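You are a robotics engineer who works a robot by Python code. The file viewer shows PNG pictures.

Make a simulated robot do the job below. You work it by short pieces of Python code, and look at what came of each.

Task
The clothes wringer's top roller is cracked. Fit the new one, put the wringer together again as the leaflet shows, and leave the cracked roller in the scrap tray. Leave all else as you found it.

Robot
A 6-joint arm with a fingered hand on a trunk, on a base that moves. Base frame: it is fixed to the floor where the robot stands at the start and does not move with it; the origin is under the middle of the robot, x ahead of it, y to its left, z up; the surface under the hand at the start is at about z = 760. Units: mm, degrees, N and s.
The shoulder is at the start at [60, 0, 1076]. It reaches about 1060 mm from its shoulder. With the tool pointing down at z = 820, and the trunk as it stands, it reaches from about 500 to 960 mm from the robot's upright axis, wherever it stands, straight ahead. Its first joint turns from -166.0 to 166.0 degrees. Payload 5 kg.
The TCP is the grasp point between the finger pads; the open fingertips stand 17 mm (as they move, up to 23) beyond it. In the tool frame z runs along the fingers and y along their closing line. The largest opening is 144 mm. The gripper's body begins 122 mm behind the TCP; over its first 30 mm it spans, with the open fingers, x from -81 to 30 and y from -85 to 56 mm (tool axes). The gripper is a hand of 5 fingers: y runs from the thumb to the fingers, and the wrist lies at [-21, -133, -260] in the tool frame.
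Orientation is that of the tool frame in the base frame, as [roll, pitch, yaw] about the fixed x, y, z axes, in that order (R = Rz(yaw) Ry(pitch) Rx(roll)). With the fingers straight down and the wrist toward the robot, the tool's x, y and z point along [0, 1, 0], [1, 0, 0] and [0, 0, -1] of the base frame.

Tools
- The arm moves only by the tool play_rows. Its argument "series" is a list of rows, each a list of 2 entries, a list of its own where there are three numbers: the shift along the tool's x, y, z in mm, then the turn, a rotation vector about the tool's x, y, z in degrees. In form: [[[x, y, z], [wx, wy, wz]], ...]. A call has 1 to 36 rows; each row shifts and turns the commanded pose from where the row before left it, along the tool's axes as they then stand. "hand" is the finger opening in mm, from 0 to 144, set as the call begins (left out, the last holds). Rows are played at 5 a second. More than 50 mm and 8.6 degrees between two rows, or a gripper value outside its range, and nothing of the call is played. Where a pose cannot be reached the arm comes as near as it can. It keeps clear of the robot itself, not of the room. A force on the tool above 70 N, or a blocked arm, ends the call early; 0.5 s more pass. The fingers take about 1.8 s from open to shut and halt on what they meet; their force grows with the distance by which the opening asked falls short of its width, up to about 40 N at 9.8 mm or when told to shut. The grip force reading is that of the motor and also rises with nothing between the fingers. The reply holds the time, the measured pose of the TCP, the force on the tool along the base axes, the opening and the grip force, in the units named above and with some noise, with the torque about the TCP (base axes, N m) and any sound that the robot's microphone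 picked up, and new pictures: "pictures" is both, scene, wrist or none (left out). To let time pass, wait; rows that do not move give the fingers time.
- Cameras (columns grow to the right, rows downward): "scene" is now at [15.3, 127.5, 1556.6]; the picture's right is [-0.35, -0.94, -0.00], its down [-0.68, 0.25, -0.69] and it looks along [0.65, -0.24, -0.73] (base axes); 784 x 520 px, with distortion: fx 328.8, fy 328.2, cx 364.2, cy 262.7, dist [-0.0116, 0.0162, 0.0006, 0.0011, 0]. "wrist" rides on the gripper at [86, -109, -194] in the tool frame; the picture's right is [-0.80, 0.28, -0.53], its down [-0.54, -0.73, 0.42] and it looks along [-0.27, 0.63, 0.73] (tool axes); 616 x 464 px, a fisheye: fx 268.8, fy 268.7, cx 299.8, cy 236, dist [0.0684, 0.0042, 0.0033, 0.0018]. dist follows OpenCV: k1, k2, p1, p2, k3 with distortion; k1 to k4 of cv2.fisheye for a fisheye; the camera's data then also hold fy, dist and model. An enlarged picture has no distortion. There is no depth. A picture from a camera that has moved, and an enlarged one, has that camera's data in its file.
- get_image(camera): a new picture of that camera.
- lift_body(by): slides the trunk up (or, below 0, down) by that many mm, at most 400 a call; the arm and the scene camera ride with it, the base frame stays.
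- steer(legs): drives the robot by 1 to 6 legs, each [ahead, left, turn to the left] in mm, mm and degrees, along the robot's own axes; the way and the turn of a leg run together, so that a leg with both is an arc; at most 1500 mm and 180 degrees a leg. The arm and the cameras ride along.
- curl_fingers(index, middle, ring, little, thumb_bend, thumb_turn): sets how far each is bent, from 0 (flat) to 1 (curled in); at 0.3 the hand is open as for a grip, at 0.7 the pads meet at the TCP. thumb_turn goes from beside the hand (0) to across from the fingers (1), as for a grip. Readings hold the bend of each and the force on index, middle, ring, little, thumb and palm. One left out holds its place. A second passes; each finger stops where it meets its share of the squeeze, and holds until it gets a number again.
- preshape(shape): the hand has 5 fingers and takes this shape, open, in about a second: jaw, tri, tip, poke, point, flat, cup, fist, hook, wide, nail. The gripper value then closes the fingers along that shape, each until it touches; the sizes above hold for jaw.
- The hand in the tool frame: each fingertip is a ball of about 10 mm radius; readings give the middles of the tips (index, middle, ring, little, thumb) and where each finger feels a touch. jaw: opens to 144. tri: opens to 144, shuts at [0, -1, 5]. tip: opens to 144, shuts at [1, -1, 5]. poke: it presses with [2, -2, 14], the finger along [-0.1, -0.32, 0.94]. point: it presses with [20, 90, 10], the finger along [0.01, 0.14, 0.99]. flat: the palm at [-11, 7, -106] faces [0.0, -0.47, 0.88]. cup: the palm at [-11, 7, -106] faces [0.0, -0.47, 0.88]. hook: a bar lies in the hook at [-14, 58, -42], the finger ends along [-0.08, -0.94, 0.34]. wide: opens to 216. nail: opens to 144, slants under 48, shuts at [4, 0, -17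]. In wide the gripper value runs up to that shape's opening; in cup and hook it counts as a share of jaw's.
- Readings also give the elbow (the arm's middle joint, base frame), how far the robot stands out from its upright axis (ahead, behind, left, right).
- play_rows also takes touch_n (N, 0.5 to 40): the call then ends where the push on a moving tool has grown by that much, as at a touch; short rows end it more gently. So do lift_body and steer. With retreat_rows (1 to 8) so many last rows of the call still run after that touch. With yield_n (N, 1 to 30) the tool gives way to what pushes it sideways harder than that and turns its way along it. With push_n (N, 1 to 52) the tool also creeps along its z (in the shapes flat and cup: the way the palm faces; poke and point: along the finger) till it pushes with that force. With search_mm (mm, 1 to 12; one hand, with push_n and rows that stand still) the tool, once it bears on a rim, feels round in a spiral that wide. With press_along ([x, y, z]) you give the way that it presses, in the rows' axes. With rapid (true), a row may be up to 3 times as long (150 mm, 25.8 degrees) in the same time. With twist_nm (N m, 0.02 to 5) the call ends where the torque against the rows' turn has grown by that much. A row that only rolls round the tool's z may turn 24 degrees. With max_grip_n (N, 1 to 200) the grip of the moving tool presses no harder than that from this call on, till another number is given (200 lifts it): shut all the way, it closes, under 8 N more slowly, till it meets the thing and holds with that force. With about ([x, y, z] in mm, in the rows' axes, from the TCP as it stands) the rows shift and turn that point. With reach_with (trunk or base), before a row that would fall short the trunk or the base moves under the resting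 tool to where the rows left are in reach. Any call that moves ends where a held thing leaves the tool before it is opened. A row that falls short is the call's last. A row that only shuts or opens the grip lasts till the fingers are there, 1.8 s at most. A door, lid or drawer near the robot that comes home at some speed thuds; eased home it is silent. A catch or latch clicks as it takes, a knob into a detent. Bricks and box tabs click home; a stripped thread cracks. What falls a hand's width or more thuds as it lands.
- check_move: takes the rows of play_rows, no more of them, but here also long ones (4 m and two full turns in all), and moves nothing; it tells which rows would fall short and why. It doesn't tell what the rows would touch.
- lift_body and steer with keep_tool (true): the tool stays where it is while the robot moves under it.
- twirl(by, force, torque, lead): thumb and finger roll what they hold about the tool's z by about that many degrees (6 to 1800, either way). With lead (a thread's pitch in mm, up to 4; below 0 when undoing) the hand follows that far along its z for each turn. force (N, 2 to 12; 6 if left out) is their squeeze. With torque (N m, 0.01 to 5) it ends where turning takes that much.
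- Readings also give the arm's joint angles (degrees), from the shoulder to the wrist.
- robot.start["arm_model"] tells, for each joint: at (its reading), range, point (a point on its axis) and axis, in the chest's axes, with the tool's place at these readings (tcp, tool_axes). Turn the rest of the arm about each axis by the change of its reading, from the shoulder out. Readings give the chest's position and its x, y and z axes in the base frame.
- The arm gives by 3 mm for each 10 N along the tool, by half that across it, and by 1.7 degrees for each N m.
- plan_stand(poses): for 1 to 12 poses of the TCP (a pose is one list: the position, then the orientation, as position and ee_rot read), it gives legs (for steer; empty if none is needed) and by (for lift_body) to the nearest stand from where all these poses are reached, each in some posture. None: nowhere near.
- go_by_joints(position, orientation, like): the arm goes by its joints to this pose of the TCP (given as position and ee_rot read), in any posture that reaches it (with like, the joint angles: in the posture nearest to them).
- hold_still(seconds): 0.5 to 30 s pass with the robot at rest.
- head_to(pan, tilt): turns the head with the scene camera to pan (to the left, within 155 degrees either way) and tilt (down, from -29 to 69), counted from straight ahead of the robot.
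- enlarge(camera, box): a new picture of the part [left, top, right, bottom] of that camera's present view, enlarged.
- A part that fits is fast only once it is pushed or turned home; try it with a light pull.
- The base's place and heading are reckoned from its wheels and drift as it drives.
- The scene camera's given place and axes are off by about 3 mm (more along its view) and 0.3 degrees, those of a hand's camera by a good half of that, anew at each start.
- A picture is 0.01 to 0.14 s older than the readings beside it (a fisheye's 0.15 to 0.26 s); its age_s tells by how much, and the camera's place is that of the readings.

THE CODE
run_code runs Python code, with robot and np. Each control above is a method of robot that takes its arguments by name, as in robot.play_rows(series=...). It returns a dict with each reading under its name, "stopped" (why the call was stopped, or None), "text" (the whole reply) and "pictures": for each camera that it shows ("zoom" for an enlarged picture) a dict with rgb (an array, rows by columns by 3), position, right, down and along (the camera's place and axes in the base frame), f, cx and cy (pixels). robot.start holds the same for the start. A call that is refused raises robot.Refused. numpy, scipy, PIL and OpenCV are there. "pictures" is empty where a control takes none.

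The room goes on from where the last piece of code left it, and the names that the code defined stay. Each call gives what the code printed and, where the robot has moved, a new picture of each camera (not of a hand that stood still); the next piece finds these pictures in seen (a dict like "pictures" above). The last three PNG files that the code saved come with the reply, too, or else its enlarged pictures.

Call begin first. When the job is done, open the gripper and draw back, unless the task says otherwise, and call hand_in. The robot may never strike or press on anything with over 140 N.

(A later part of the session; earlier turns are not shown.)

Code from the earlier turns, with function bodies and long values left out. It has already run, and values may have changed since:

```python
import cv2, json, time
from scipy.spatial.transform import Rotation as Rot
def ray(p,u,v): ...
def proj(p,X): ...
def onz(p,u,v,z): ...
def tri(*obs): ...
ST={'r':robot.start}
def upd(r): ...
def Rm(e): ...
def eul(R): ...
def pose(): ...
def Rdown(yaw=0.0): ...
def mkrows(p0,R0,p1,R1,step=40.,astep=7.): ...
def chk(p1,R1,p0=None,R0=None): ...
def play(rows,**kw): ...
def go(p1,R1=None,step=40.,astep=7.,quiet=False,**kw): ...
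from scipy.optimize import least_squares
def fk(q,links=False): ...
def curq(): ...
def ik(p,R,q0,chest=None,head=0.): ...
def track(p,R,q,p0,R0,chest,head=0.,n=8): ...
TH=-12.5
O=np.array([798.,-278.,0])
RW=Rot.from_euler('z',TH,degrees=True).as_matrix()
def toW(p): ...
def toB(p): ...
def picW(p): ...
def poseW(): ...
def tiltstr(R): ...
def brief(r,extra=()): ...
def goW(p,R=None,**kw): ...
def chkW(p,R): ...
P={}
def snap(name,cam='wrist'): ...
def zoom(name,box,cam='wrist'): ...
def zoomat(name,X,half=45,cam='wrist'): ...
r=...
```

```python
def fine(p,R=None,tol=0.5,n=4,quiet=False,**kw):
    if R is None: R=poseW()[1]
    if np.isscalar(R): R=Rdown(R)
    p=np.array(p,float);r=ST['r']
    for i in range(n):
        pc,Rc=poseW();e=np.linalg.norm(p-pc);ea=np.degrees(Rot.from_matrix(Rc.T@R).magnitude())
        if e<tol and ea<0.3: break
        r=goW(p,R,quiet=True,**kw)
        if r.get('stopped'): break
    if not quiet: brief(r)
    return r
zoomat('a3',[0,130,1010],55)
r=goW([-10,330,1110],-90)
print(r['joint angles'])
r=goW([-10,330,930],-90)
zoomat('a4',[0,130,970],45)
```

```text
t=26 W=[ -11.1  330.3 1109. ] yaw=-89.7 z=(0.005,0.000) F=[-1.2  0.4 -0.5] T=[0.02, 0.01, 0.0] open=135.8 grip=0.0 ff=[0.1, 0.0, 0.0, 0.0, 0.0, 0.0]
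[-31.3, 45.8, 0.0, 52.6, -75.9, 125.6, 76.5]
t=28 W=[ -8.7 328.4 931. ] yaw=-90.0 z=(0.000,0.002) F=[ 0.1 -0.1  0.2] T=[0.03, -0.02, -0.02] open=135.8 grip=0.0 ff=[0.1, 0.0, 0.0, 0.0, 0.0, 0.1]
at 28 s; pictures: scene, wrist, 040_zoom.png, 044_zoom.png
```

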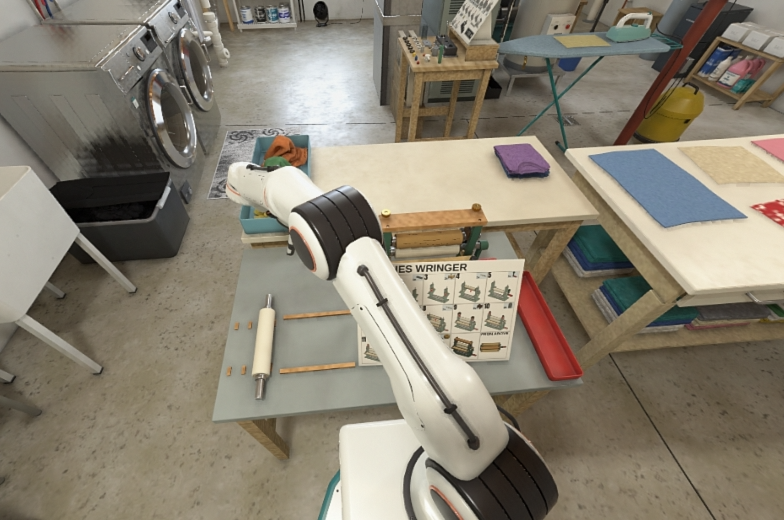

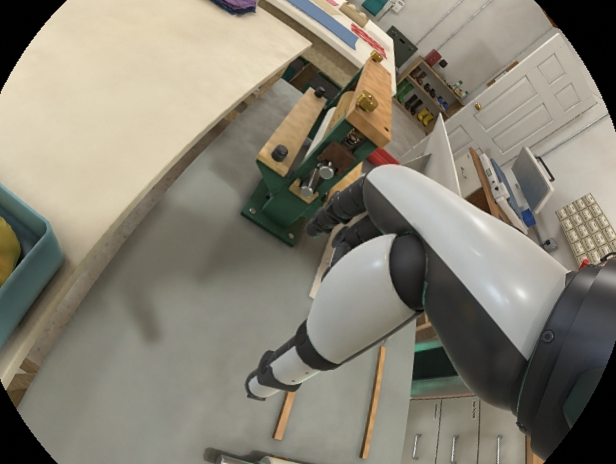

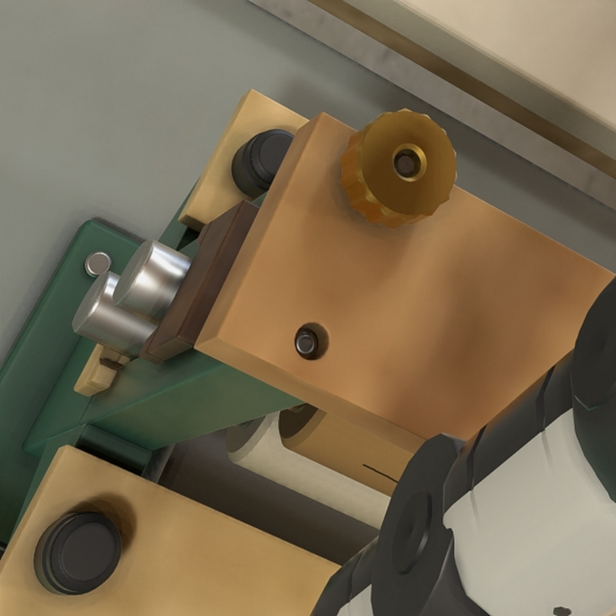

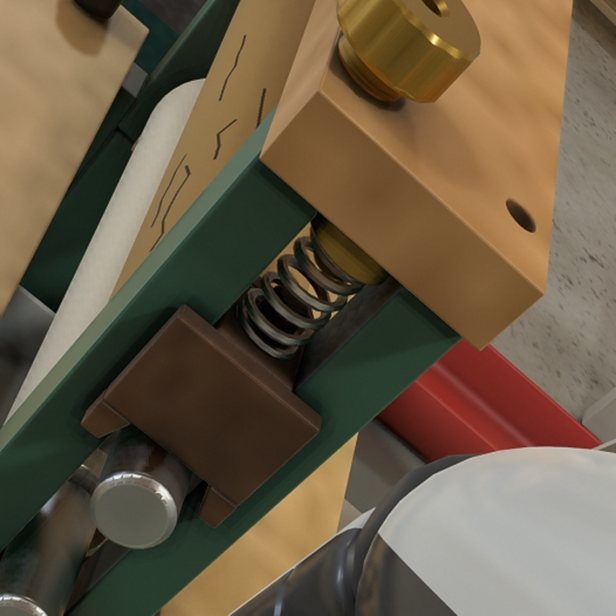

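```python
snap('w4');snap('s4','scene')
zoom('s4z',[490,255,610,395],'scene')
r=goW([-50,300,900],-90)
zoomat('a5',[0,130,985],50)
r=goW([-50,250,1060],-90)
zoomat('a6',[0,130,985],50)
```

```text
t=31 W=[-51.1 300.3 897.4] yaw=-90.0 z=(0.002,0.003) F=[-0.4 -0.3  1.1] T=[0.04, -0.04, -0.01] open=135.8 grip=0.1 ff=[0.1, 0.1, 0.1, 0.0, 0.0, 0.0]
t=32 W=[ -51.3  256.6 1063.1] yaw=-90.0 z=(-0.002,0.003) F=[ 0.   0.4 -0.3] T=[-0.02, 0.01, -0.03] open=135.8 grip=0.1 ff=[0.0, 0.1, 0.0, 0.1, 0.0, 0.0]
at 32 s; pictures: scene, wrist, 048_zoom.png, 051_zoom.png, 054_zoom.png
```

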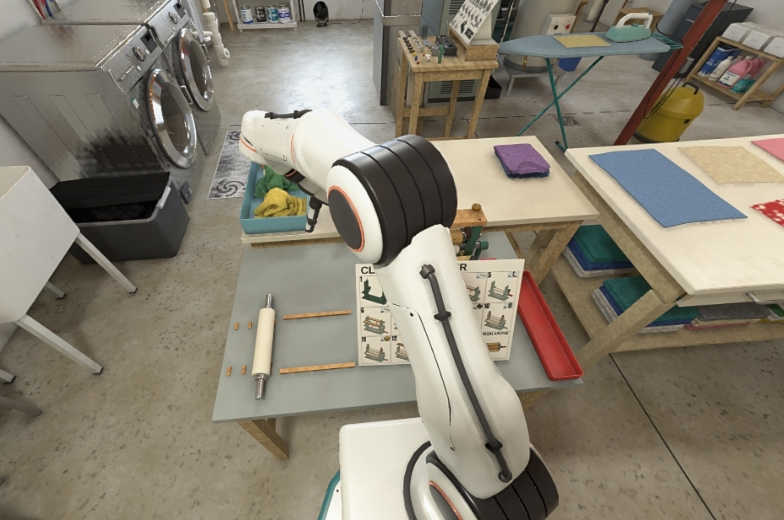

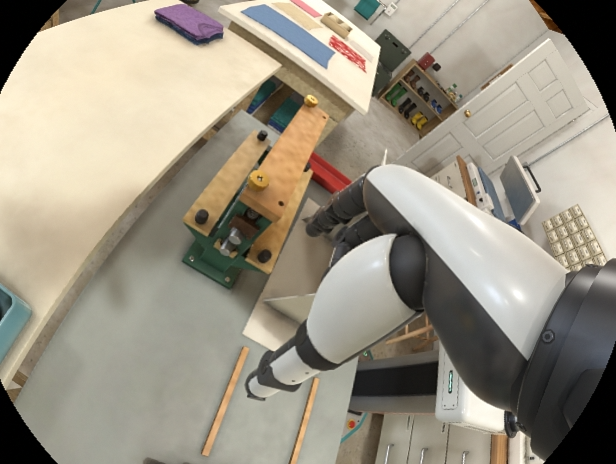

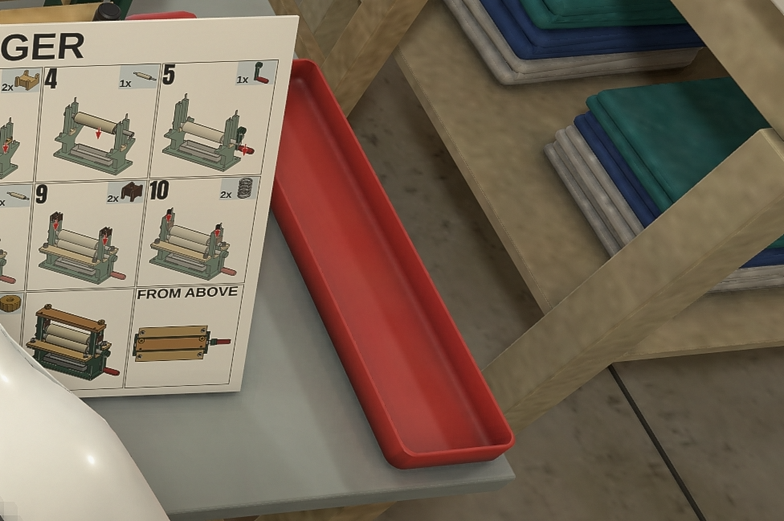

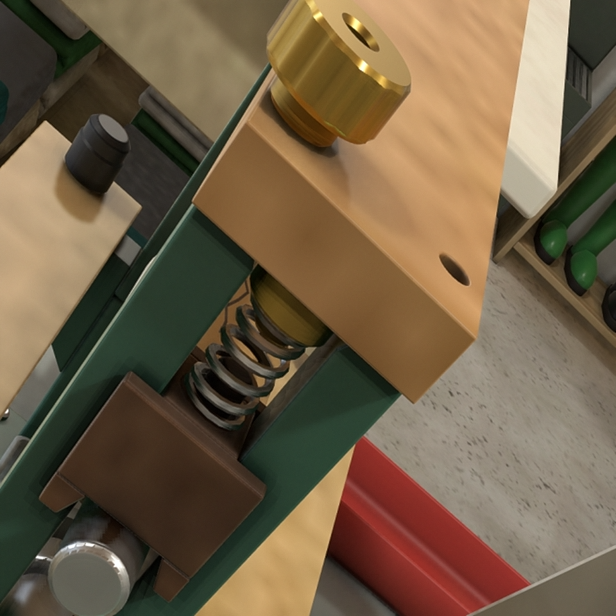

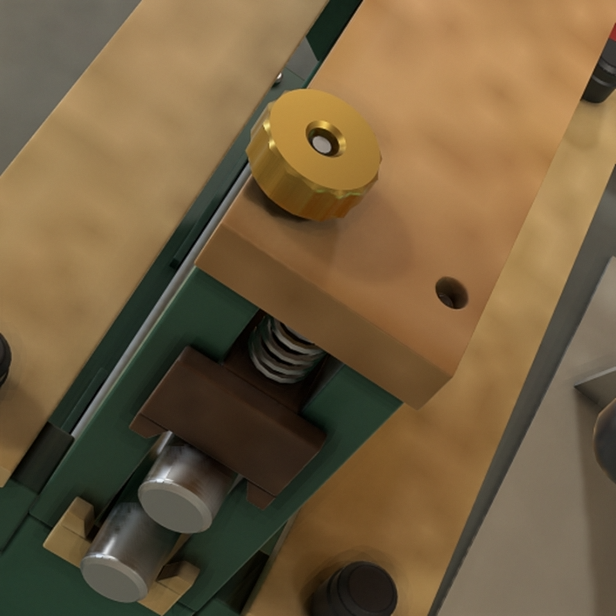

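```python
OBS={
'nutL':dict(a2=(404,159),a3=(407,162),a6=(325,139),a5=(361,31),s0=(123,120)),
'pinL':dict(a2=(309,335),a3=(311,341),a6=(452,293),a5=(455,269),a4=(521,215),s0=(133,206)),
'barTFL':dict(a2=(195,339),a3=(195,345),a4=(543,294),a5=(476,336),a6=(453,375),s0=(91,224)),
'barTRL':dict(a2=(322,110),a3=(322,113),a5=(251,123),a6=(221,225),s0=(77,139)),
'barBFL':dict(a4=(480,349),a5=(415,402),a6=(418,408),s0=(91,246)),
'barBRL':dict(a4=(260,157),a5=(193,201),a6=(196,262)),
'blkR':dict(a4=(184,306),a5=(131,373),a6=(187,349)),
'blkF':dict(a4=(322,424),a5=(266,492),a6=(326,437)),
'shaft':dict(a4=(133,511),a5=(88,578),a6=(175,505)),
'nutR':dict(a1=(405,156),s0=(673,84)),
'pinR':dict(a1=(309,333),s0=(689,167)),
'barTFR':dict(a1=(372,405),s0=(736,176)),
}
def T(d): return tri(*[(P[k],*uv) for k,uv in d.items()])
for n,d in OBS.items(): print(n,*T(d))
print('wrist only')
for n,d in OBS.items():
    d2={k:v for k,v in d.items() if k[0]!='s'}
    if len(d2)>2: print(n,*T(d2))
```

```text
nutL [  23.5  131.3 1033. ] [1.1 0.5 1.6 0.7 2.4]
pinL [ -16.4  130.5 1017.1] [1.1 0.5 1.9 0.6 1.2 1.7]
barTFL [ -25.4  151.5 1016.7] [3.  3.1 2.8 1.9 1.  2.2]
barTRL [  30.7  151.  1016.9] [1.  0.  0.4 1.7 1.8]
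barBFL [ -24.5  149.  1001.3] [1.2 0.6 1.7 0.5]
barBRL [  30.8  150.3 1001.3] [1.4 0.8 1.6]
blkR [ 21.6 144.2 966.7] [1.5 0.6 1.7]
blkF [-16.1 142.8 965.6] [1.2 0.7 1.2]
shaft [  3.2 158.9 931.7] [1.1 0.8 1.8]
nutR [  21.5 -127.5 1039.9] [2. 2.]
pinR [ -16.9 -128.2 1022.5] [1.7 1.7]
barTFR [ -23.8 -148.5 1021.4] [1.7 1.7]
wrist only
nutL [  23.3  132.1 1033. ] [0.7 0.3 1.2 0.8]
pinL [ -16.4  131.2 1017.3] [0.5 0.4 1.7 0.7 1.4]
barTFL [ -25.3  152.6 1017.3] [2.4 2.8 3.  2.  1.4]
barTRL [  30.5  151.6 1016.8] [1.  0.6 0.3 1.3]
barBFL [ -24.4  149.7 1001.6] [1.4 0.6 1.5]
barBRL [  30.8  150.3 1001.3] [1.4 0.8 1.6]
blkR [ 21.6 144.2 966.7] [1.5 0.6 1.7]
blkF [-16.1 142.8 965.6] [1.2 0.7 1.2]
shaft [  3.2 158.9 931.7] [1.1 0.8 1.8]
at 32 s; pictures: none, as the robot has not moved
```

```python
CAM_T=np.array([86,-109,-194.])
def camR(p): return np.stack([p['right'],p['down'],p['along']],1)
def corr(p,x):
    q=dict(p);C=camR(p)
    q['position']=np.array(p['position'])+C@x[:3]
    C2=C@Rot.from_rotvec(x[3:6],degrees=True).as_matrix()
    q['right'],q['down'],q['along']=C2[:,0],C2[:,1],C2[:,2]
    return q
def isw(k): return not (k.startswith('s') or k=='_scene')
def bundle(OBS,use_scene=False,verbose=True,sig=0.4):
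    def f(x):
        res=[]
        Q={k:corr(P[k],x[:6] if isw(k) else x[6:12]) for d in OBS.values() for k in d}
        for n,d in OBS.items():
            d={k:v for k,v in d.items() if use_scene or isw(k)}
            if len(d)<2: continue
            X,_=tri(*[(Q[k],*uv) for k,uv in d.items()])
            for k,uv in d.items():
                o,dd=ray(Q[k],*uv);e=(X-o)-dd*((X-o)@dd);res+=list(e/(sig if isw(k) else 2*sig))
        return np.r_[res,x[:3]/1.7,x[3:6]/0.17,x[6:9]/3,x[9:12]/0.3]
    s=least_squares(f,np.zeros(12),loss='soft_l1')
    if verbose:
        print(np.round(s.x,2).tolist())
        for n,d in OBS.items():
            d={k:v for k,v in d.items() if use_scene or isw(k)}
            if len(d)<2: continue
            X,e=tri(*[(corr(P[k],s.x[:6] if isw(k) else s.x[6:]),*uv) for k,uv in d.items()]);print(n,X,dict(zip(d,np.round(e,1).tolist())))
    return s.x
HX=bundle(OBS)
HX=bundle(OBS,True)
```

```text
[-0.47, 0.65, -0.73, -0.39, 0.0, 1.02, 0.0, 0.0, 0.0, 0.0, 0.0, 0.0]
nutL [  20.5  133.  1032.5] {'a2': 0.7, 'a3': 0.5, 'a6': 0.2, 'a5': 0.4}
pinL [ -19.3  133.  1016.3] {'a2': 0.7, 'a3': 0.5, 'a6': 0.4, 'a5': 0.6, 'a4': 0.3}
barTFL [ -27.8  154.5 1016.3] {'a2': 2.0, 'a3': 2.4, 'a4': 1.7, 'a5': 1.2, 'a6': 1.6}
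barTRL [  28.2  152.4 1016.3] {'a2': 0.9, 'a3': 0.6, 'a5': 0.9, 'a6': 0.7}
barBFL [ -26.9  152.5 1000.9] {'a4': 0.4, 'a5': 0.4, 'a6': 0.1}
barBRL [  28.2  151.9 1001. ] {'a4': 0.5, 'a5': 0.4, 'a6': 0.1}
blkR [ 19.3 146.  966.4] {'a4': 0.5, 'a5': 0.4, 'a6': 0.1}
blkF [-18.3 145.4 965.1] {'a4': 0.4, 'a5': 0.4, 'a6': 0.3}
shaft [  1.5 161.2 931.4] {'a4': 0.1, 'a5': 0.1, 'a6': 0.2}
[-0.08, 0.79, -1.13, -0.3, -0.01, 1.0, -1.05, 0.22, 1.43, -0.13, -0.15, 0.06]
nutL [  20.7  133.1 1033.4] {'a2': 0.5, 'a3': 0.5, 'a6': 0.3, 'a5': 0.5, 's0': 0.5}
pinL [ -19.2  132.9 1017.1] {'a2': 0.7, 'a3': 0.4, 'a6': 0.5, 'a5': 0.7, 'a4': 0.3, 's0': 0.2}
barTFL [ -27.9  153.9 1016.6] {'a2': 2.2, 'a3': 2.4, 'a4': 1.7, 'a5': 1.2, 'a6': 1.5, 's0': 0.9}
barTRL [  28.2  152.7 1017.2] {'a2': 0.9, 'a3': 0.9, 'a5': 0.9, 'a6': 0.5, 's0': 0.6}
barBFL [ -26.9  152.3 1001.4] {'a4': 0.6, 'a5': 0.4, 'a6': 0.2, 's0': 0.3}
barBRL [  28.3  151.9 1001.7] {'a4': 0.5, 'a5': 0.4, 'a6': 0.1}
blkR [ 19.4 145.9 967.1] {'a4': 0.6, 'a5': 0.4, 'a6': 0.2}
blkF [-18.3 145.3 965.7] {'a4': 0.4, 'a5': 0.5, 'a6': 0.4}
shaft [  1.5 161.  932. ] {'a4': 0.2, 'a5': 0.1, 'a6': 0.2}
nutR [  21.3 -126.3 1035.8] {'a1': 0.1, 's0': 0.1}
pinR [ -18.3 -126.  1019.8] {'a1': 0.0, 's0': 0.0}
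barTFR [ -25.9 -145.8 1019.7] {'a1': 0.0, 's0': 0.0}
at 32 s; pictures: none, as the robot has not moved
```

```python
import datetime
with np.printoptions(precision=6): print(P['a6']['right'],P['a6']['position'],P['a6']['f'],P['a6']['cx'])
r=goW([-10,170,1090],-45)
r=fine([-10,150,1075],-45)
zoomat('a7',[0,132,1020],40)
r=goW([0,132,1075],35)
zoomat('a8',[0,132,1020],40)
r=goW([-30,70,1075],0)
zoomat('a9',[0,132,1020],40)
```

```text
[-0.797654 -0.282541  0.5329  ] [  31.844082  364.123502 1258.8     ] 1573.9 561.0
t=36 W=[  -9.5  164.4 1088.1] yaw=-44.8 z=(-0.001,-0.004) F=[-0.3 -0.4  0.1] T=[-0.02, -0.0, 0.0] open=135.8 grip=0.0 ff=[0.0, 0.1, 0.0, 0.0, 0.0, 0.0]
t=38 W=[ -11.4  149.  1076. ] yaw=-44.9 z=(0.001,-0.001) F=[ 0.1  0.7 -0.5] T=[0.04, -0.03, -0.02] open=135.8 grip=0.0 ff=[0.0, 0.1, 0.0, 0.1, 0.0, 0.0]
t=41 W=[   0.1  131.3 1075. ] yaw=35.0 z=(-0.001,0.004) F=[-0.1 -0.2 -0.2] T=[-0.05, -0.02, 0.0] open=135.8 grip=0.1 ff=[0.1, 0.0, 0.0, 0.0, 0.0, 0.1]
t=43 W=[ -29.3   70.9 1075. ] yaw=-0.5 z=(0.002,0.010) F=[-0.2  0.7 -0.3] T=[0.02, -0.01, 0.01] open=135.8 grip=0.1 ff=[0.1, 0.0, 0.0, 0.1, 0.1, 0.0]
at 43 s; pictures: scene, wrist, 062_zoom.png, 065_zoom.png, 068_zoom.png
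```

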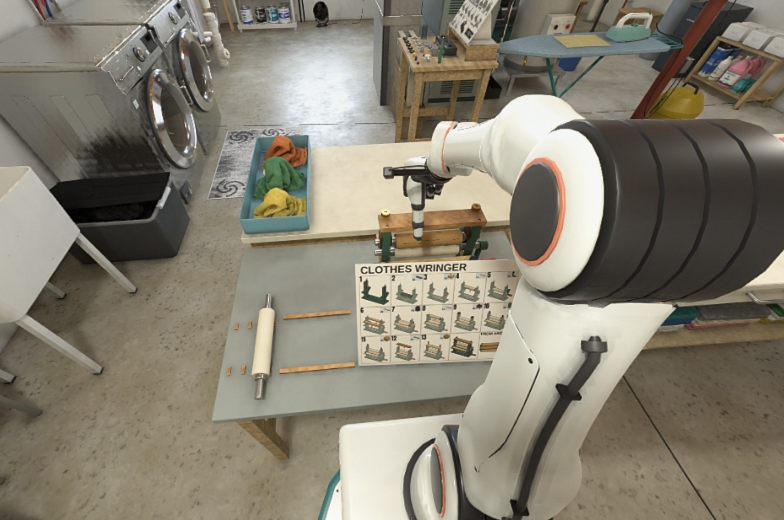

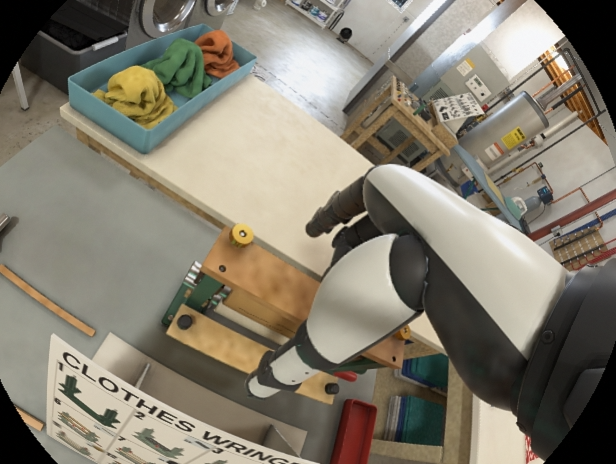

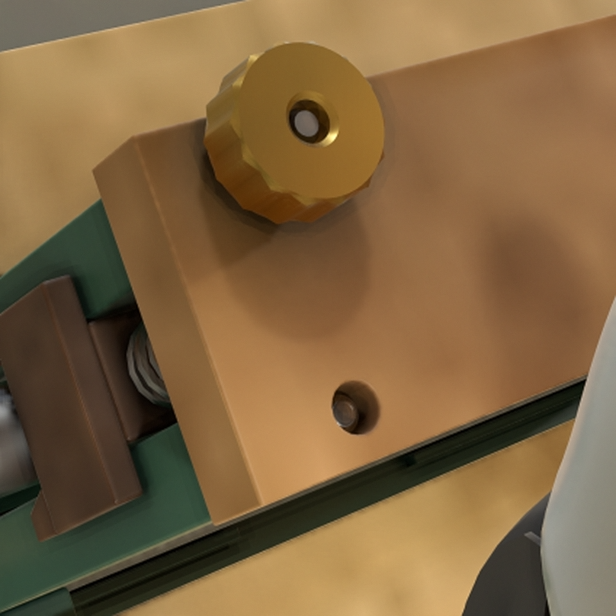

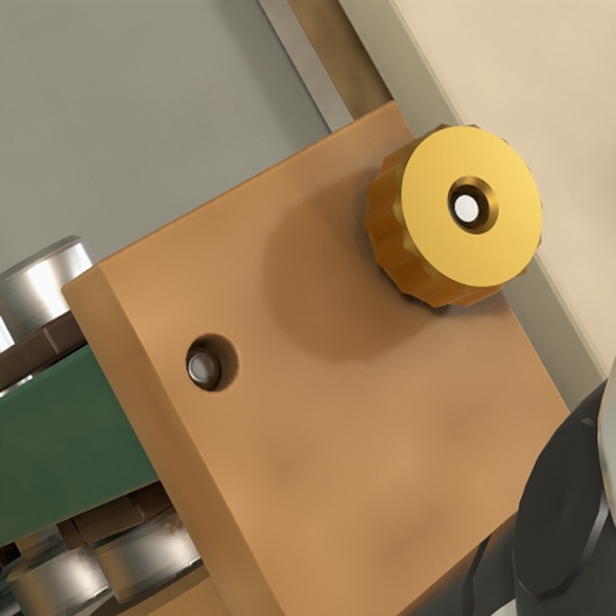

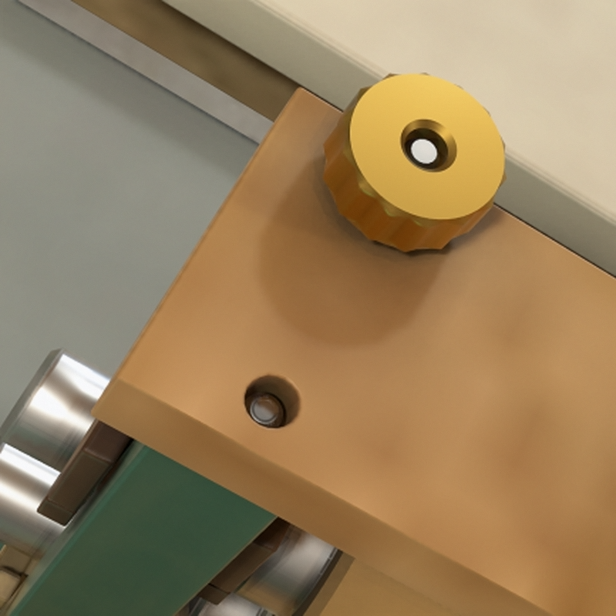

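```python
OBS['nutL'].update(a7=(313,122),a8=(473,205),a9=(428,145))
OBS['pinL'].update(a7=(356,407),a8=(213,362),a9=(272,401))
OBS['barTFL']=dict(a4=(543,294),a5=(476,336),a6=(453,375),s0=(91,224),a7=(261,506),a8=(100,264),a9=(116,376))
OBS['barTRL'].update(a7=(135,135),a8=(393,100),a9=(301,87))
OBS['barBFL'].update(a2=(195,339),a3=(195,345),a7=(214,526),a8=(62,288),a9=(92,413))
OBS['barBRL'].update(a7=(92,171))
OBS['blkR'].update(a7=(44,281));OBS['blkF'].update(a7=(117,501))
HX=bundle(OBS,True)
```

```text
[1.93, 1.37, -0.3, -0.06, -0.48, 0.43, 0.33, -0.01, 5.4, -0.12, -0.11, -0.09]
nutL [  21.9  131.6 1032. ] {'a2': 1.2, 'a3': 0.4, 'a6': 0.9, 'a5': 0.1, 's0': 0.6, 'a7': 0.8, 'a8': 1.3, 'a9': 1.1}
pinL [ -17.9  131.1 1015.8] {'a2': 0.9, 'a3': 0.3, 'a6': 1.1, 'a5': 0.4, 'a4': 0.8, 's0': 0.4, 'a7': 0.6, 'a8': 1.1, 'a9': 1.0}
barTFL [ -26.   150.5 1015.4] {'a4': 0.9, 'a5': 0.2, 'a6': 0.7, 's0': 1.0, 'a7': 0.4, 'a8': 0.8, 'a9': 1.2}
barTRL [  29.4  151.3 1015.8] {'a2': 1.0, 'a3': 0.2, 'a5': 0.7, 'a6': 1.2, 's0': 0.2, 'a7': 1.0, 'a8': 1.2, 'a9': 1.3}
barBFL [ -25.7  150.8 1000.3] {'a4': 1.0, 'a5': 0.3, 'a6': 0.6, 's0': 0.4, 'a2': 1.1, 'a3': 0.2, 'a7': 0.6, 'a8': 1.2, 'a9': 1.0}
barBRL [  29.6  151.3 1000.8] {'a4': 1.0, 'a5': 0.3, 'a6': 0.6, 'a7': 0.3}
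blkR [ 21.  148.3 967.8] {'a4': 1.3, 'a5': 0.6, 'a6': 0.9, 'a7': 0.9}
blkF [-16.3 147.3 966.6] {'a4': 0.9, 'a5': 0.6, 'a6': 1.0, 'a7': 1.0}
shaft [  2.9 161.  931.6] {'a4': 0.7, 'a5': 0.1, 'a6': 0.7}
nutR [  21.6 -126.4 1036.5] {'a1': 0.3, 's0': 0.3}
pinR [ -17.7 -126.5 1020.4] {'a1': 0.0, 's0': 0.0}
barTFR [ -25.1 -146.4 1020. ] {'a1': 0.0, 's0': 0.0}
at 43 s; pictures: none, as the robot has not moved
```

```python
Z0=[[0,0,0],[0,0,0]]
def hand(o,n=1,quiet=False,**kw):
    r=upd(robot.play_rows(series=[Z0]*n,hand=o,**kw))
    if not quiet: brief(r,['fingertips'])
    return r
def C(k): return corr(P[k],HX[:6] if isw(k) else HX[6:])
r=goW([22,131.5,1075],0)
r=hand(0,3)
zoom('tipsclosed',[250,240,350,340])
r=hand(23,3)
r=hand(42,3)
r=fine([22,131.5,1050],0)
zoom('n1',[250,250,350,350])
print(proj(C('n1'),[22,131.5,1032.5]))
```

```text
t=46 W=[  20.8  130.9 1073.4] yaw=0.1 z=(-0.005,-0.010) F=[-0.4 -0.5 -0.2] T=[0.07, -0.05, 0.02] open=135.8 grip=0.0 ff=[0.0, 0.0, 0.0, 0.0, 0.0, 0.1]
t=51 W=[  21.2  131.  1073. ] yaw=0.1 z=(-0.005,-0.009) F=[-0.   0.1  0.1] T=[-0.01, -0.01, -0.03] open=0.1 grip=40.3 ff=[0.0, 0.0, 0.1, 0.1, 0.0, 0.1] | mean force: [0.07, 0.02, 0.11] | fingertips: [[1.2, 5.5, 6.4], [-13.5, -5.6, -73.9], [-34.6, -10.2, -85.2], [-51.3, -11.2, -94.4], [-1.1, -7.7, 2.4]]
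t=52 W=[  21.2  131.  1073. ] yaw=0.1 z=(-0.005,-0.009) F=[-0.7  0.6  0.1] T=[-0.01, -0.0, 0.0] open=24.3 grip=0.0 ff=[0.2, 0.0, 0.0, 0.1, 0.0, 0.0] | mean force: [-0.03, 0.32, -0.08] | fingertips: [[1.2, 20.4, 4.7], [-12.4, -4.8, -66.7], [-36.1, -9.9, -77.8], [-51.9, -11.8, -87.3], [0.2, -22.4, 4.4]]
t=53 W=[  21.2  131.  1073. ] yaw=0.1 z=(-0.005,-0.009) F=[0.1 0.6 0.1] T=[-0.05, -0.01, 0.01] open=41.9 grip=0.1 ff=[0.1, 0.1, 0.0, 0.1, 0.0, 0.0] | mean force: [0.13, -0.09, -0.08] | fingertips: [[-0.2, 30.7, 5.6], [-12.4, -4.8, -66.7], [-36.1, -9.9, -77.8], [-51.8, -12.4, -87.6], [0.1, -31.7, 3.5]]
t=56 W=[  21.9  130.2 1048.7] yaw=0.2 z=(0.002,-0.003) F=[ 0.2 -0.9 -0.2] T=[0.02, 0.0, -0.04] open=41.9 grip=0.0 ff=[0.0, 0.0, 0.0, 0.1, 0.0, 0.0]
[222.1 265.2]
at 56 s; pictures: scene, wrist, 072_zoom.png, 079_zoom.png
```

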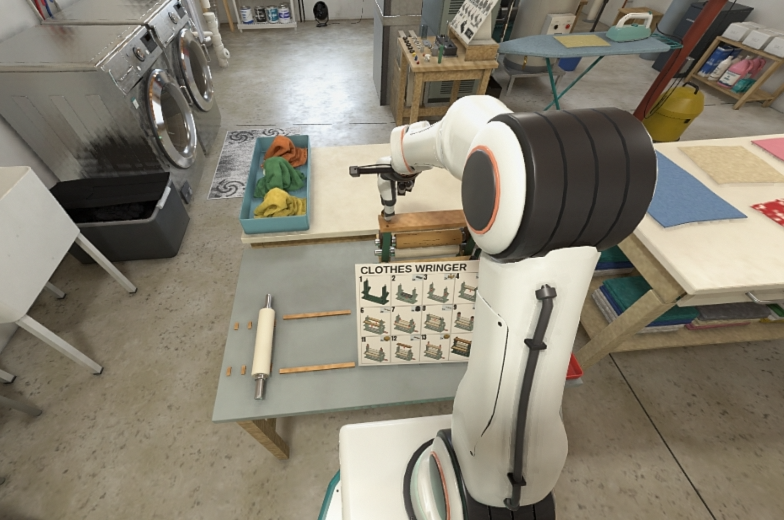

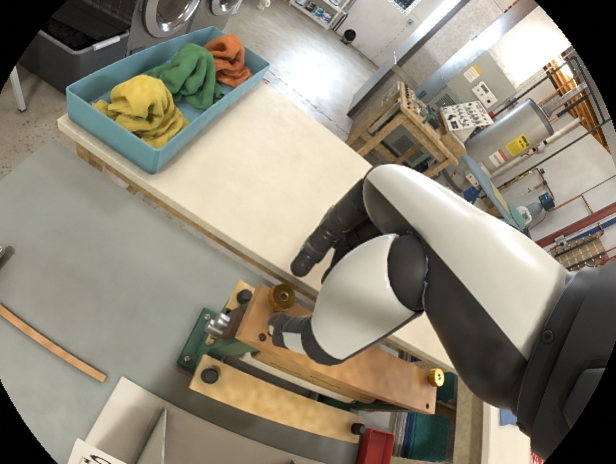

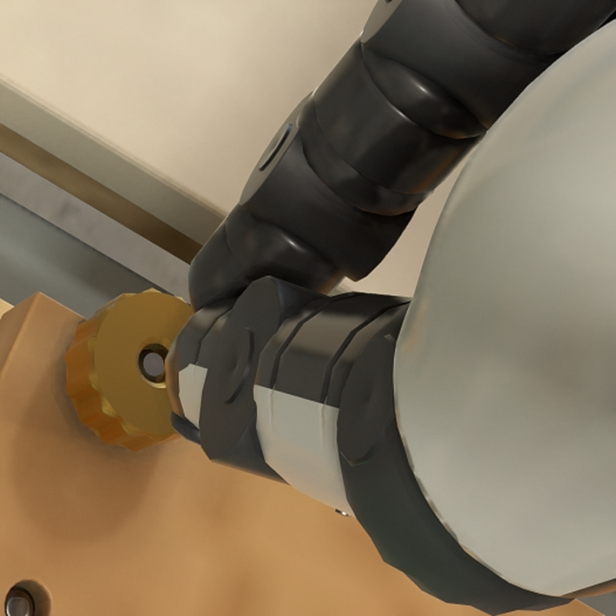

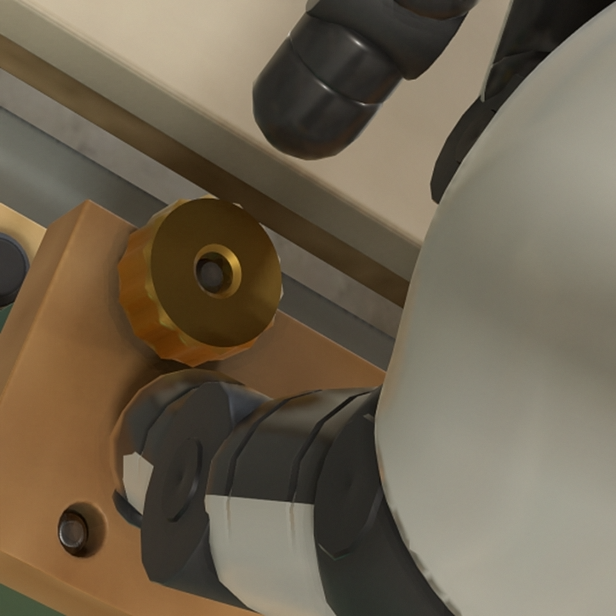

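```python
def rel(d,n=1,quiet=False,**kw):
    R=poseW()[1];s=R.T@np.array(d,float)/n
    r=upd(robot.play_rows(series=[[list(map(float,s)),[0,0,0]]]*n,**kw))
    if not quiet: brief(r)
    return r
for d in [(0,1,0)]*4+[(0,-1,0)]*4+[(0,0,1)]*3+[(0,0,-1)]*3+[(1,0,0)]*3+[(-1,0,0)]*3:
    r=rel(d,quiet=True);print(d,poseW()[0],tiltstr(poseW()[1]),r['joint angles'])
```

```text
(0, 1, 0) [  21.4  132.1 1047.5] yaw=0.2 z=(0.002,-0.002) [-1.0, 18.1, 0.0, 104.4, -7.9, 23.7, -3.3]
(0, 1, 0) [  21.5  132.6 1047.6] yaw=0.2 z=(0.002,-0.003) [-1.1, 18.1, 0.0, 104.4, -8.0, 23.7, -3.2]
(0, 1, 0) [  21.7  134.2 1048.8] yaw=0.2 z=(0.004,-0.003) [-1.2, 18.0, 0.0, 104.6, -8.2, 23.5, -2.8]
(0, 1, 0) [  21.8  135.2 1050.1] yaw=0.2 z=(0.002,-0.003) [-1.3, 18.1, 0.0, 104.4, -8.4, 23.6, -2.7]
(0, -1, 0) [  21.8  135.  1050.1] yaw=0.2 z=(0.002,-0.003) [-1.2, 18.1, 0.0, 104.4, -8.3, 23.6, -2.8]
(0, -1, 0) [  20.6  133.1 1048.6] yaw=0.2 z=(0.002,-0.002) [-1.1, 18.0, 0.0, 104.7, -8.0, 23.5, -3.1]
(0, -1, 0) [  21.7  132.3 1048.7] yaw=0.2 z=(0.002,-0.003) [-0.9, 18.0, 0.0, 104.6, -7.7, 23.5, -3.5]
(0, -1, 0) [  21.4  131.  1049.5] yaw=0.2 z=(0.002,-0.003) [-0.8, 18.0, 0.0, 104.5, -7.6, 23.7, -3.8]
(0, 0, 1) [  21.4  130.1 1051.1] yaw=0.2 z=(0.002,-0.003) [-0.8, 17.9, 0.0, 104.4, -7.5, 23.8, -4.0]
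(0, 0, 1) [  22.   130.5 1051.2] yaw=0.2 z=(0.002,-0.003) [-0.8, 17.9, 0.0, 104.4, -7.7, 24.0, -3.8]
(0, 0, 1) [  22.3  130.5 1052.5] yaw=0.2 z=(0.002,-0.003) [-0.8, 17.8, 0.0, 104.3, -7.6, 24.1, -4.0]
(0, 0, -1) [  22.3  130.  1051.4] yaw=0.2 z=(0.002,-0.003) [-0.7, 17.9, 0.0, 104.3, -7.5, 24.0, -4.1]
(0, 0, -1) [  21.1  129.9 1049.3] yaw=0.2 z=(0.002,-0.003) [-0.7, 18.1, 0.0, 104.4, -7.4, 23.7, -4.1]
(0, 0, -1) [  20.2  130.7 1048.9] yaw=0.2 z=(0.002,-0.003) [-0.8, 18.0, 0.0, 104.5, -7.5, 23.6, -3.9]
(1, 0, 0) [  20.   130.7 1048.9] yaw=0.2 z=(0.002,-0.003) [-0.8, 18.0, 0.0, 104.5, -7.5, 23.7, -3.9]
(1, 0, 0) [  23.1  130.7 1048.5] yaw=0.2 z=(0.002,-0.003) [-0.7, 18.3, 0.0, 104.2, -7.4, 23.7, -4.1]
(1, 0, 0) [  24.2  130.  1048.1] yaw=0.2 z=(0.002,-0.003) [-0.7, 18.5, 0.0, 103.9, -7.5, 23.8, -4.0]
(-1, 0, 0) [  22.7  129.3 1048.5] yaw=0.2 z=(0.002,-0.003) [-0.7, 18.3, 0.0, 104.2, -7.4, 23.6, -4.0]
(-1, 0, 0) [  23.1  131.2 1049.6] yaw=0.2 z=(0.002,-0.003) [-0.8, 18.1, 0.0, 104.3, -7.6, 23.7, -3.9]
(-1, 0, 0) [  21.   130.7 1048.8] yaw=0.2 z=(0.004,-0.003) [-0.8, 18.0, 0.0, 104.6, -7.5, 23.5, -3.9]
at 65 s; pictures: scene, wrist
```

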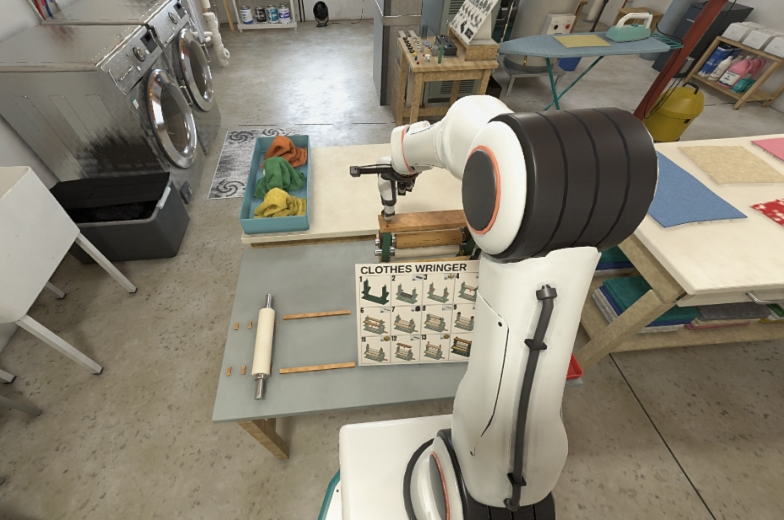

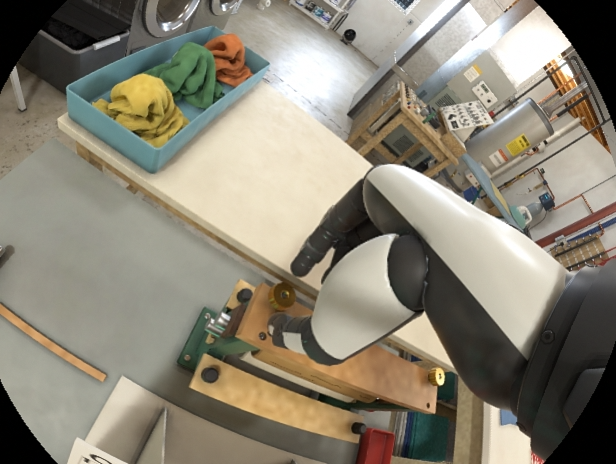

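```python
def gray(p): return cv2.cvtColor(np.ascontiguousarray(p['rgb']),cv2.COLOR_RGB2GRAY)
def match(tpl,img):
    m=cv2.matchTemplate(img,tpl,cv2.TM_CCOEFF_NORMED);_,s,_,(x,y)=cv2.minMaxLoc(m)
    def sub(a,b,c): return 0.5*(a-c)/(a-2*b+c)
    try: return np.array([x+sub(*m[y,x-1:x+2]),y+sub(*m[y-1:y+2,x])]),s
    except Exception: return np.array([x,y],float),s
z0=zoom('t',[250,250,350,350]);tpl=gray(z0)[215:325,165:275];u0,_=match(tpl,gray(z0))
cmd=np.zeros(3);m0=poseW()[0];log=[]
X0=onz(z0,220,270,1032.5)
for d in [(0,1,0)]*4+[(0,-1,0)]*4+[(0,0,1)]*3+[(0,0,-1)]*3+[(1,0,0)]*3+[(-1,0,0)]*3:
    r=rel(d,quiet=True);cmd+=d;upd(robot.hold_still(seconds=0.5))
    z=zoom('t',[250,250,350,350]);u,s=match(tpl,gray(z))
    print(cmd,'meas',poseW()[0]-m0,'pix',u-u0,'pred cmd',proj(z0,X0-cmd)-[220,270],'pred meas',proj(z,X0)-[220,270])
```

```text
[0. 1. 0.] meas [-0.  -0.3  0.5] pix [ 6.5 -1.2] pred cmd [5.2 3.1] pred meas [13.9  4.7]
[0. 2. 0.] meas [0.2 0.3 0.4] pix [9.1 2.2] pred cmd [10.2  6.1] pred meas [16.6  7.8]
[0. 3. 0.] meas [-1.2  3.3  1.1] pix [12.   3.2] pred cmd [15.3  9.2] pred meas [23.9  6.1]
[0. 4. 0.] meas [ 0.4  3.1 -0.4] pix [19.3  6.1] pred cmd [20.4 12.2] pred meas [23.3  6.8]
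[0. 3. 0.] meas [ 1.6  3.7 -0.1] pix [18.6  9.2] pred cmd [15.3  9.2] pred meas [15.9 11.4]
[0. 2. 0.] meas [1.3 1.5 0. ] pix [8.1 6.7] pred cmd [10.2  6.1] pred meas [16.1  5.9]
[0. 1. 0.] meas [ 0.6 -0.8  0.3] pix [4.7 2.7] pred cmd [5.2 3.1] pred meas [15.2  3.9]
[0. 0. 0.] meas [ 0.2 -0.2 -0.6] pix [ 4.8 -0.4] pred cmd [0.1 0.1] pred meas [11.  -2.5]
[0. 0. 1.] meas [0.7 0.2 1.3] pix [-1.6 -2.3] pred cmd [-3.   1.7] pred meas [ 5.2 -7. ]
[0. 0. 2.] meas [ 1.9 -0.1 -0.1] pix [-2.1  2.8] pred cmd [-6.1  3.3] pred meas [-0.4 -4.8]
[0. 0. 3.] meas [-0.  -0.9  1.9] pix [-7.3  4.1] pred cmd [-9.1  4.9] pred meas [0.6 2.4]
[0. 0. 2.] meas [-0.  -0.9  1.9] pix [-7.3  4.2] pred cmd [-6.1  3.3] pred meas [0.6 2.6]
[0. 0. 1.] meas [1.5 0.  1. ] pix [-3.3  5.3] pred cmd [-3.   1.7] pred meas [1.8 0.6]
[0. 0. 0.] meas [1.4 0.1 1.2] pix [-3.   4.6] pred cmd [0.1 0.1] pred meas [1.2 0.1]
[1. 0. 0.] meas [ 1.  -0.6  1.5] pix [-8.  9.] pred cmd [-1.9  5.5] pred meas [-1.1 16.9]
[2. 0. 0.] meas [ 0.7 -0.6  1.7] pix [-7.7  8.9] pred cmd [-4. 11.] pred meas [-1.  16.6]
[3. 0. 0.] meas [ 3.3 -2.1  0.2] pix [-9.2 17.4] pred cmd [-6.  16.5] pred meas [ 7.5 17.6]
[2. 0. 0.] meas [ 3.3 -0.2  0.2] pix [-1.3 12.9] pred cmd [-4. 11.] pred meas [ 7.7 12.8]
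[1. 0. 0.] meas [0.9 0.9 1.3] pix [ 1.1 11.7] pred cmd [-1.9  5.5] pred meas [5.8 6.1]
[0. 0. 0.] meas [ 2.7  1.7 -0.8] pix [7.3 6.8] pred cmd [0.1 0.1] pred meas [13.7  2.6]
at 85 s; pictures: scene, wrist, 156_zoom.png, 159_zoom.png, 162_zoom.png
```

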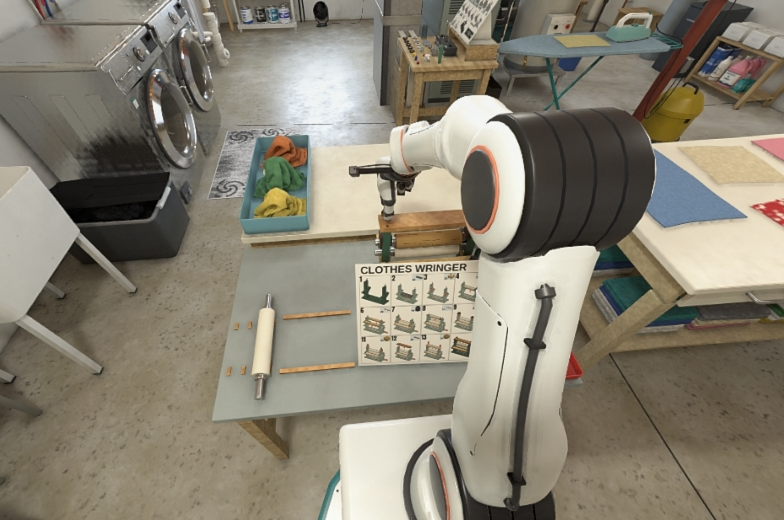

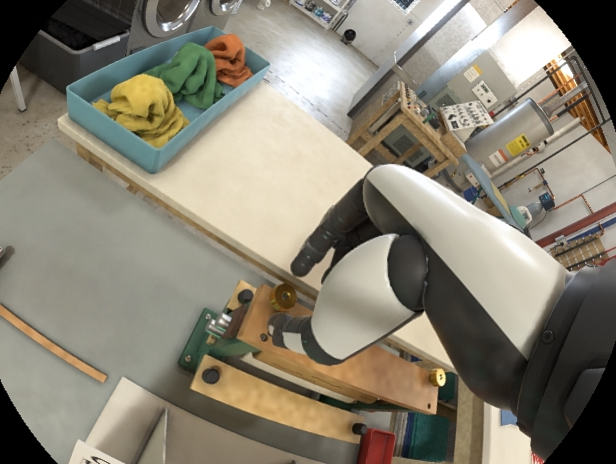

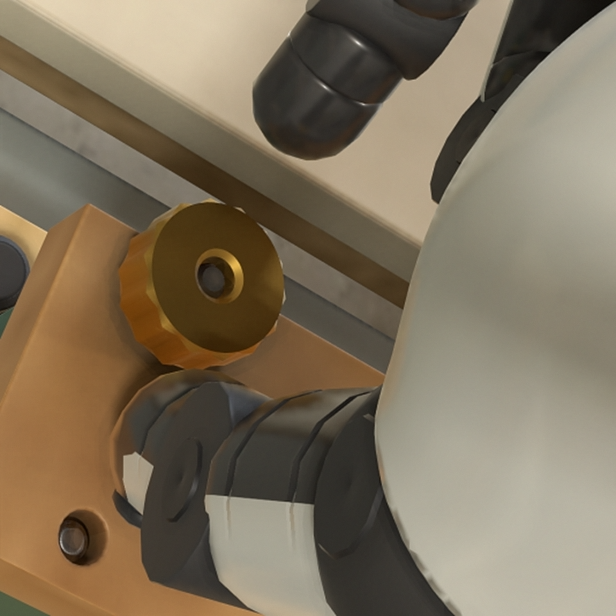

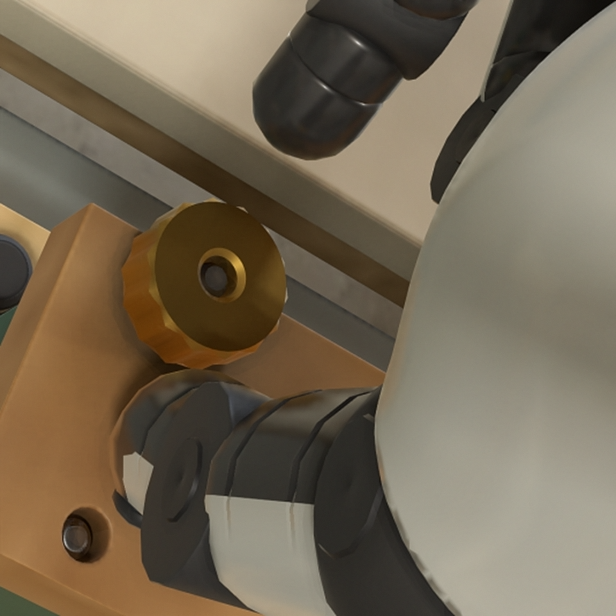

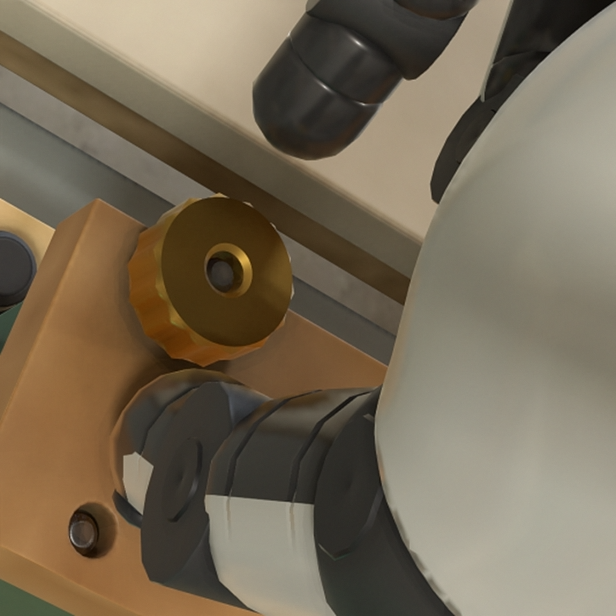

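```python
CMD={'p':np.array([22.3,131.0,1049.3]),'R':poseW()[1]}
def sync():
    CMD['p'],CMD['R']=poseW()
def blend(k=0.25):
    p,R=poseW()
    if np.linalg.norm(p-CMD['p'])>6: print('  (resync, off by',p-CMD['p'],')');k=1
    CMD['p']=CMD['p']+k*(p-CMD['p']);CMD['R']=CMD['R']@Rot.from_rotvec(k*Rot.from_matrix(CMD['R'].T@R).as_rotvec()).as_matrix()
def mv(p,R=None,step=35.,astep=6.,quiet=False,k=0.25,**kw):
    if R is None: R=CMD.get('Rt',CMD['R'])
    if np.isscalar(R): R=Rdown(R)
    CMD['Rt']=R
    p=np.array(p,float)
    rows=mkrows(CMD['p'],CMD['R'],p,R,step,astep)
    r=play(rows,**kw)
    if r.get('stopped') or 'push_n' in kw or 'yield_n' in kw: sync()
    else:
        CMD['p'],CMD['R']=p,R;blend(k)
    if not quiet: brief(r)
    return r
def dmv(d,**kw): return mv(CMD['p']+np.array(d,float),**kw)
r=mv([22,131.3,1033.5],0,step=4,touch_n=3)
print(r['text'])
zoom('n2',[250,240,350,340])
```

```text
t=86 W=[  21.8  131.6 1034.1] yaw=-0.3 z=(0.000,0.007) F=[-0.2 -0.4  1.6] T=[0.02, 0.09, 0.02] open=41.9 grip=0.1 ff=[0.0, 0.1, 0.0, 0.0, 2.1, 0.1] | touch: [None, None, None, None, [4.9, -36.9, 17.3]]
time: 85.8
position: [847.8, -154.2, 1034.1]
ee_rot: [180.0, -0.4, 77.2]
wrist_force: [-0.3, -0.3, 1.6]
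wrist_torque: [0.04, 0.08, 0.02]
opening: 41.9
grip_force: 0.1
shape: tip
bend: [0.58, 0.93, 0.95, 0.96, 0.58, 1.0]
finger forces: [0.0, 0.1, 0.0, 0.0, 2.1, 0.1]
fingertips: [[-0.2, 30.7, 5.6], [-12.4, -4.8, -66.7], [-36.1, -9.9, -77.8], [-51.8, -12.4, -87.6], [0.1, -31.7, 3.5]]
touch: [-, -, -, -, [4.9, -36.9, 17.3]]
joint angles: [-0.8, 19.2, 0.0, 105.2, -6.8, 21.5, -2.8]
elbow: [358.0, -76.5, 1496.8]
joints allow a turn about the tool's z of: [0.0, 0.0]
trunk travel left (down, up): [-582.0, 8.0]
robot x, y, heading: [147.2, -31.5, -12.1]
stands out: [776.0, 319.0, 319.0, 319.0]
chest position: [150.9, -32.5, 1172.6]
chest axes: [[0.9772, -0.2123, -0.001], [0.2123, 0.9772, -0.0004], [0.0011, 0.0002, 1.0]]
head pan, tilt: [-5.1, 50.0]
at 86 s; pictures: scene, wrist, 165_zoom.png
```

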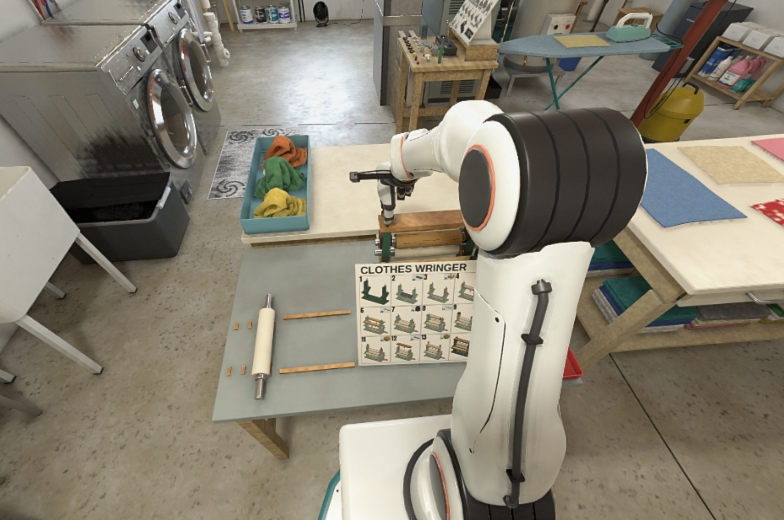

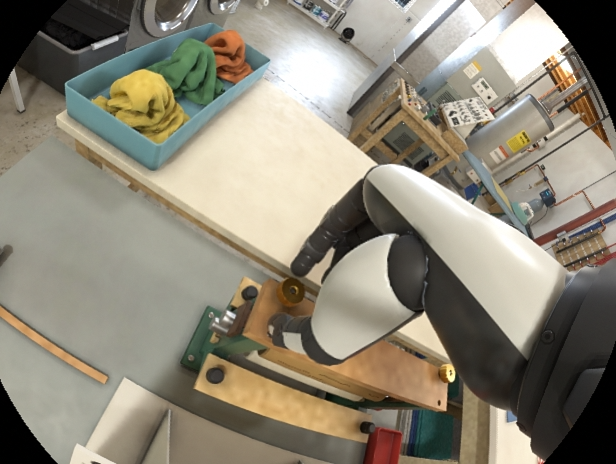

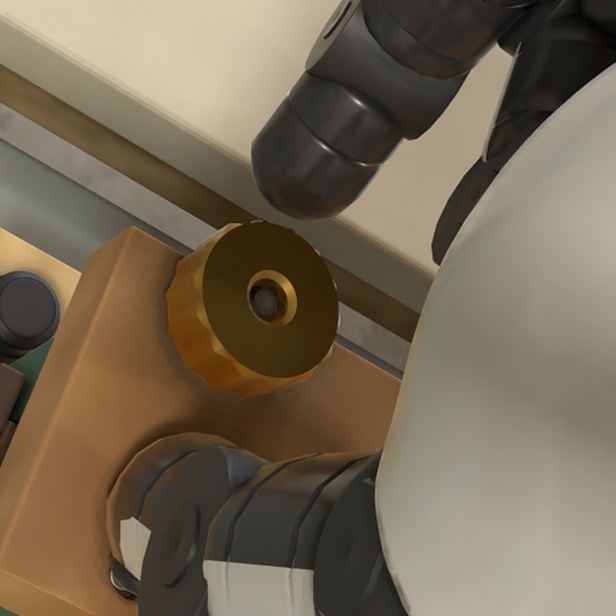

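```python
r=mv([22,131.3,1035.3],0)
def grip(o=0,n=2,**kw):
    r=upd(robot.play_rows(series=[Z0]*n,hand=o,**kw));brief(r);print('   tips',r['fingertips'][0],r['fingertips'][4]);return r
r=grip(0,max_grip_n=6)
zoom('n3',[250,240,350,340])
```

```text
t=86 W=[  20.7  131.1 1035.1] yaw=-0.3 z=(-0.002,0.007) F=[0.4 0.7 0.8] T=[-0.01, -0.0, 0.02] open=41.9 grip=0.0 ff=[0.1, 0.0, 0.1, 0.0, 0.0, 0.1]
t=88 W=[  21.1  131.  1035.3] yaw=-0.3 z=(0.002,0.007) F=[1.6 0.5 0.5] T=[-0.01, -0.02, -0.04] open=23.6 grip=6.0 ff=[5.9, 0.0, 0.0, 0.0, 4.4, 0.0] | mean force: [0.52, -0.15, -0.16] | touch: [[0.7, 14.6, 5.8], None, None, None, [0.1, -11.1, 4.1]]
   tips [-0.1, 22.3, 6.2] [-0.2, -20.7, 4.5]
at 88 s; pictures: scene, wrist, 169_zoom.png
```

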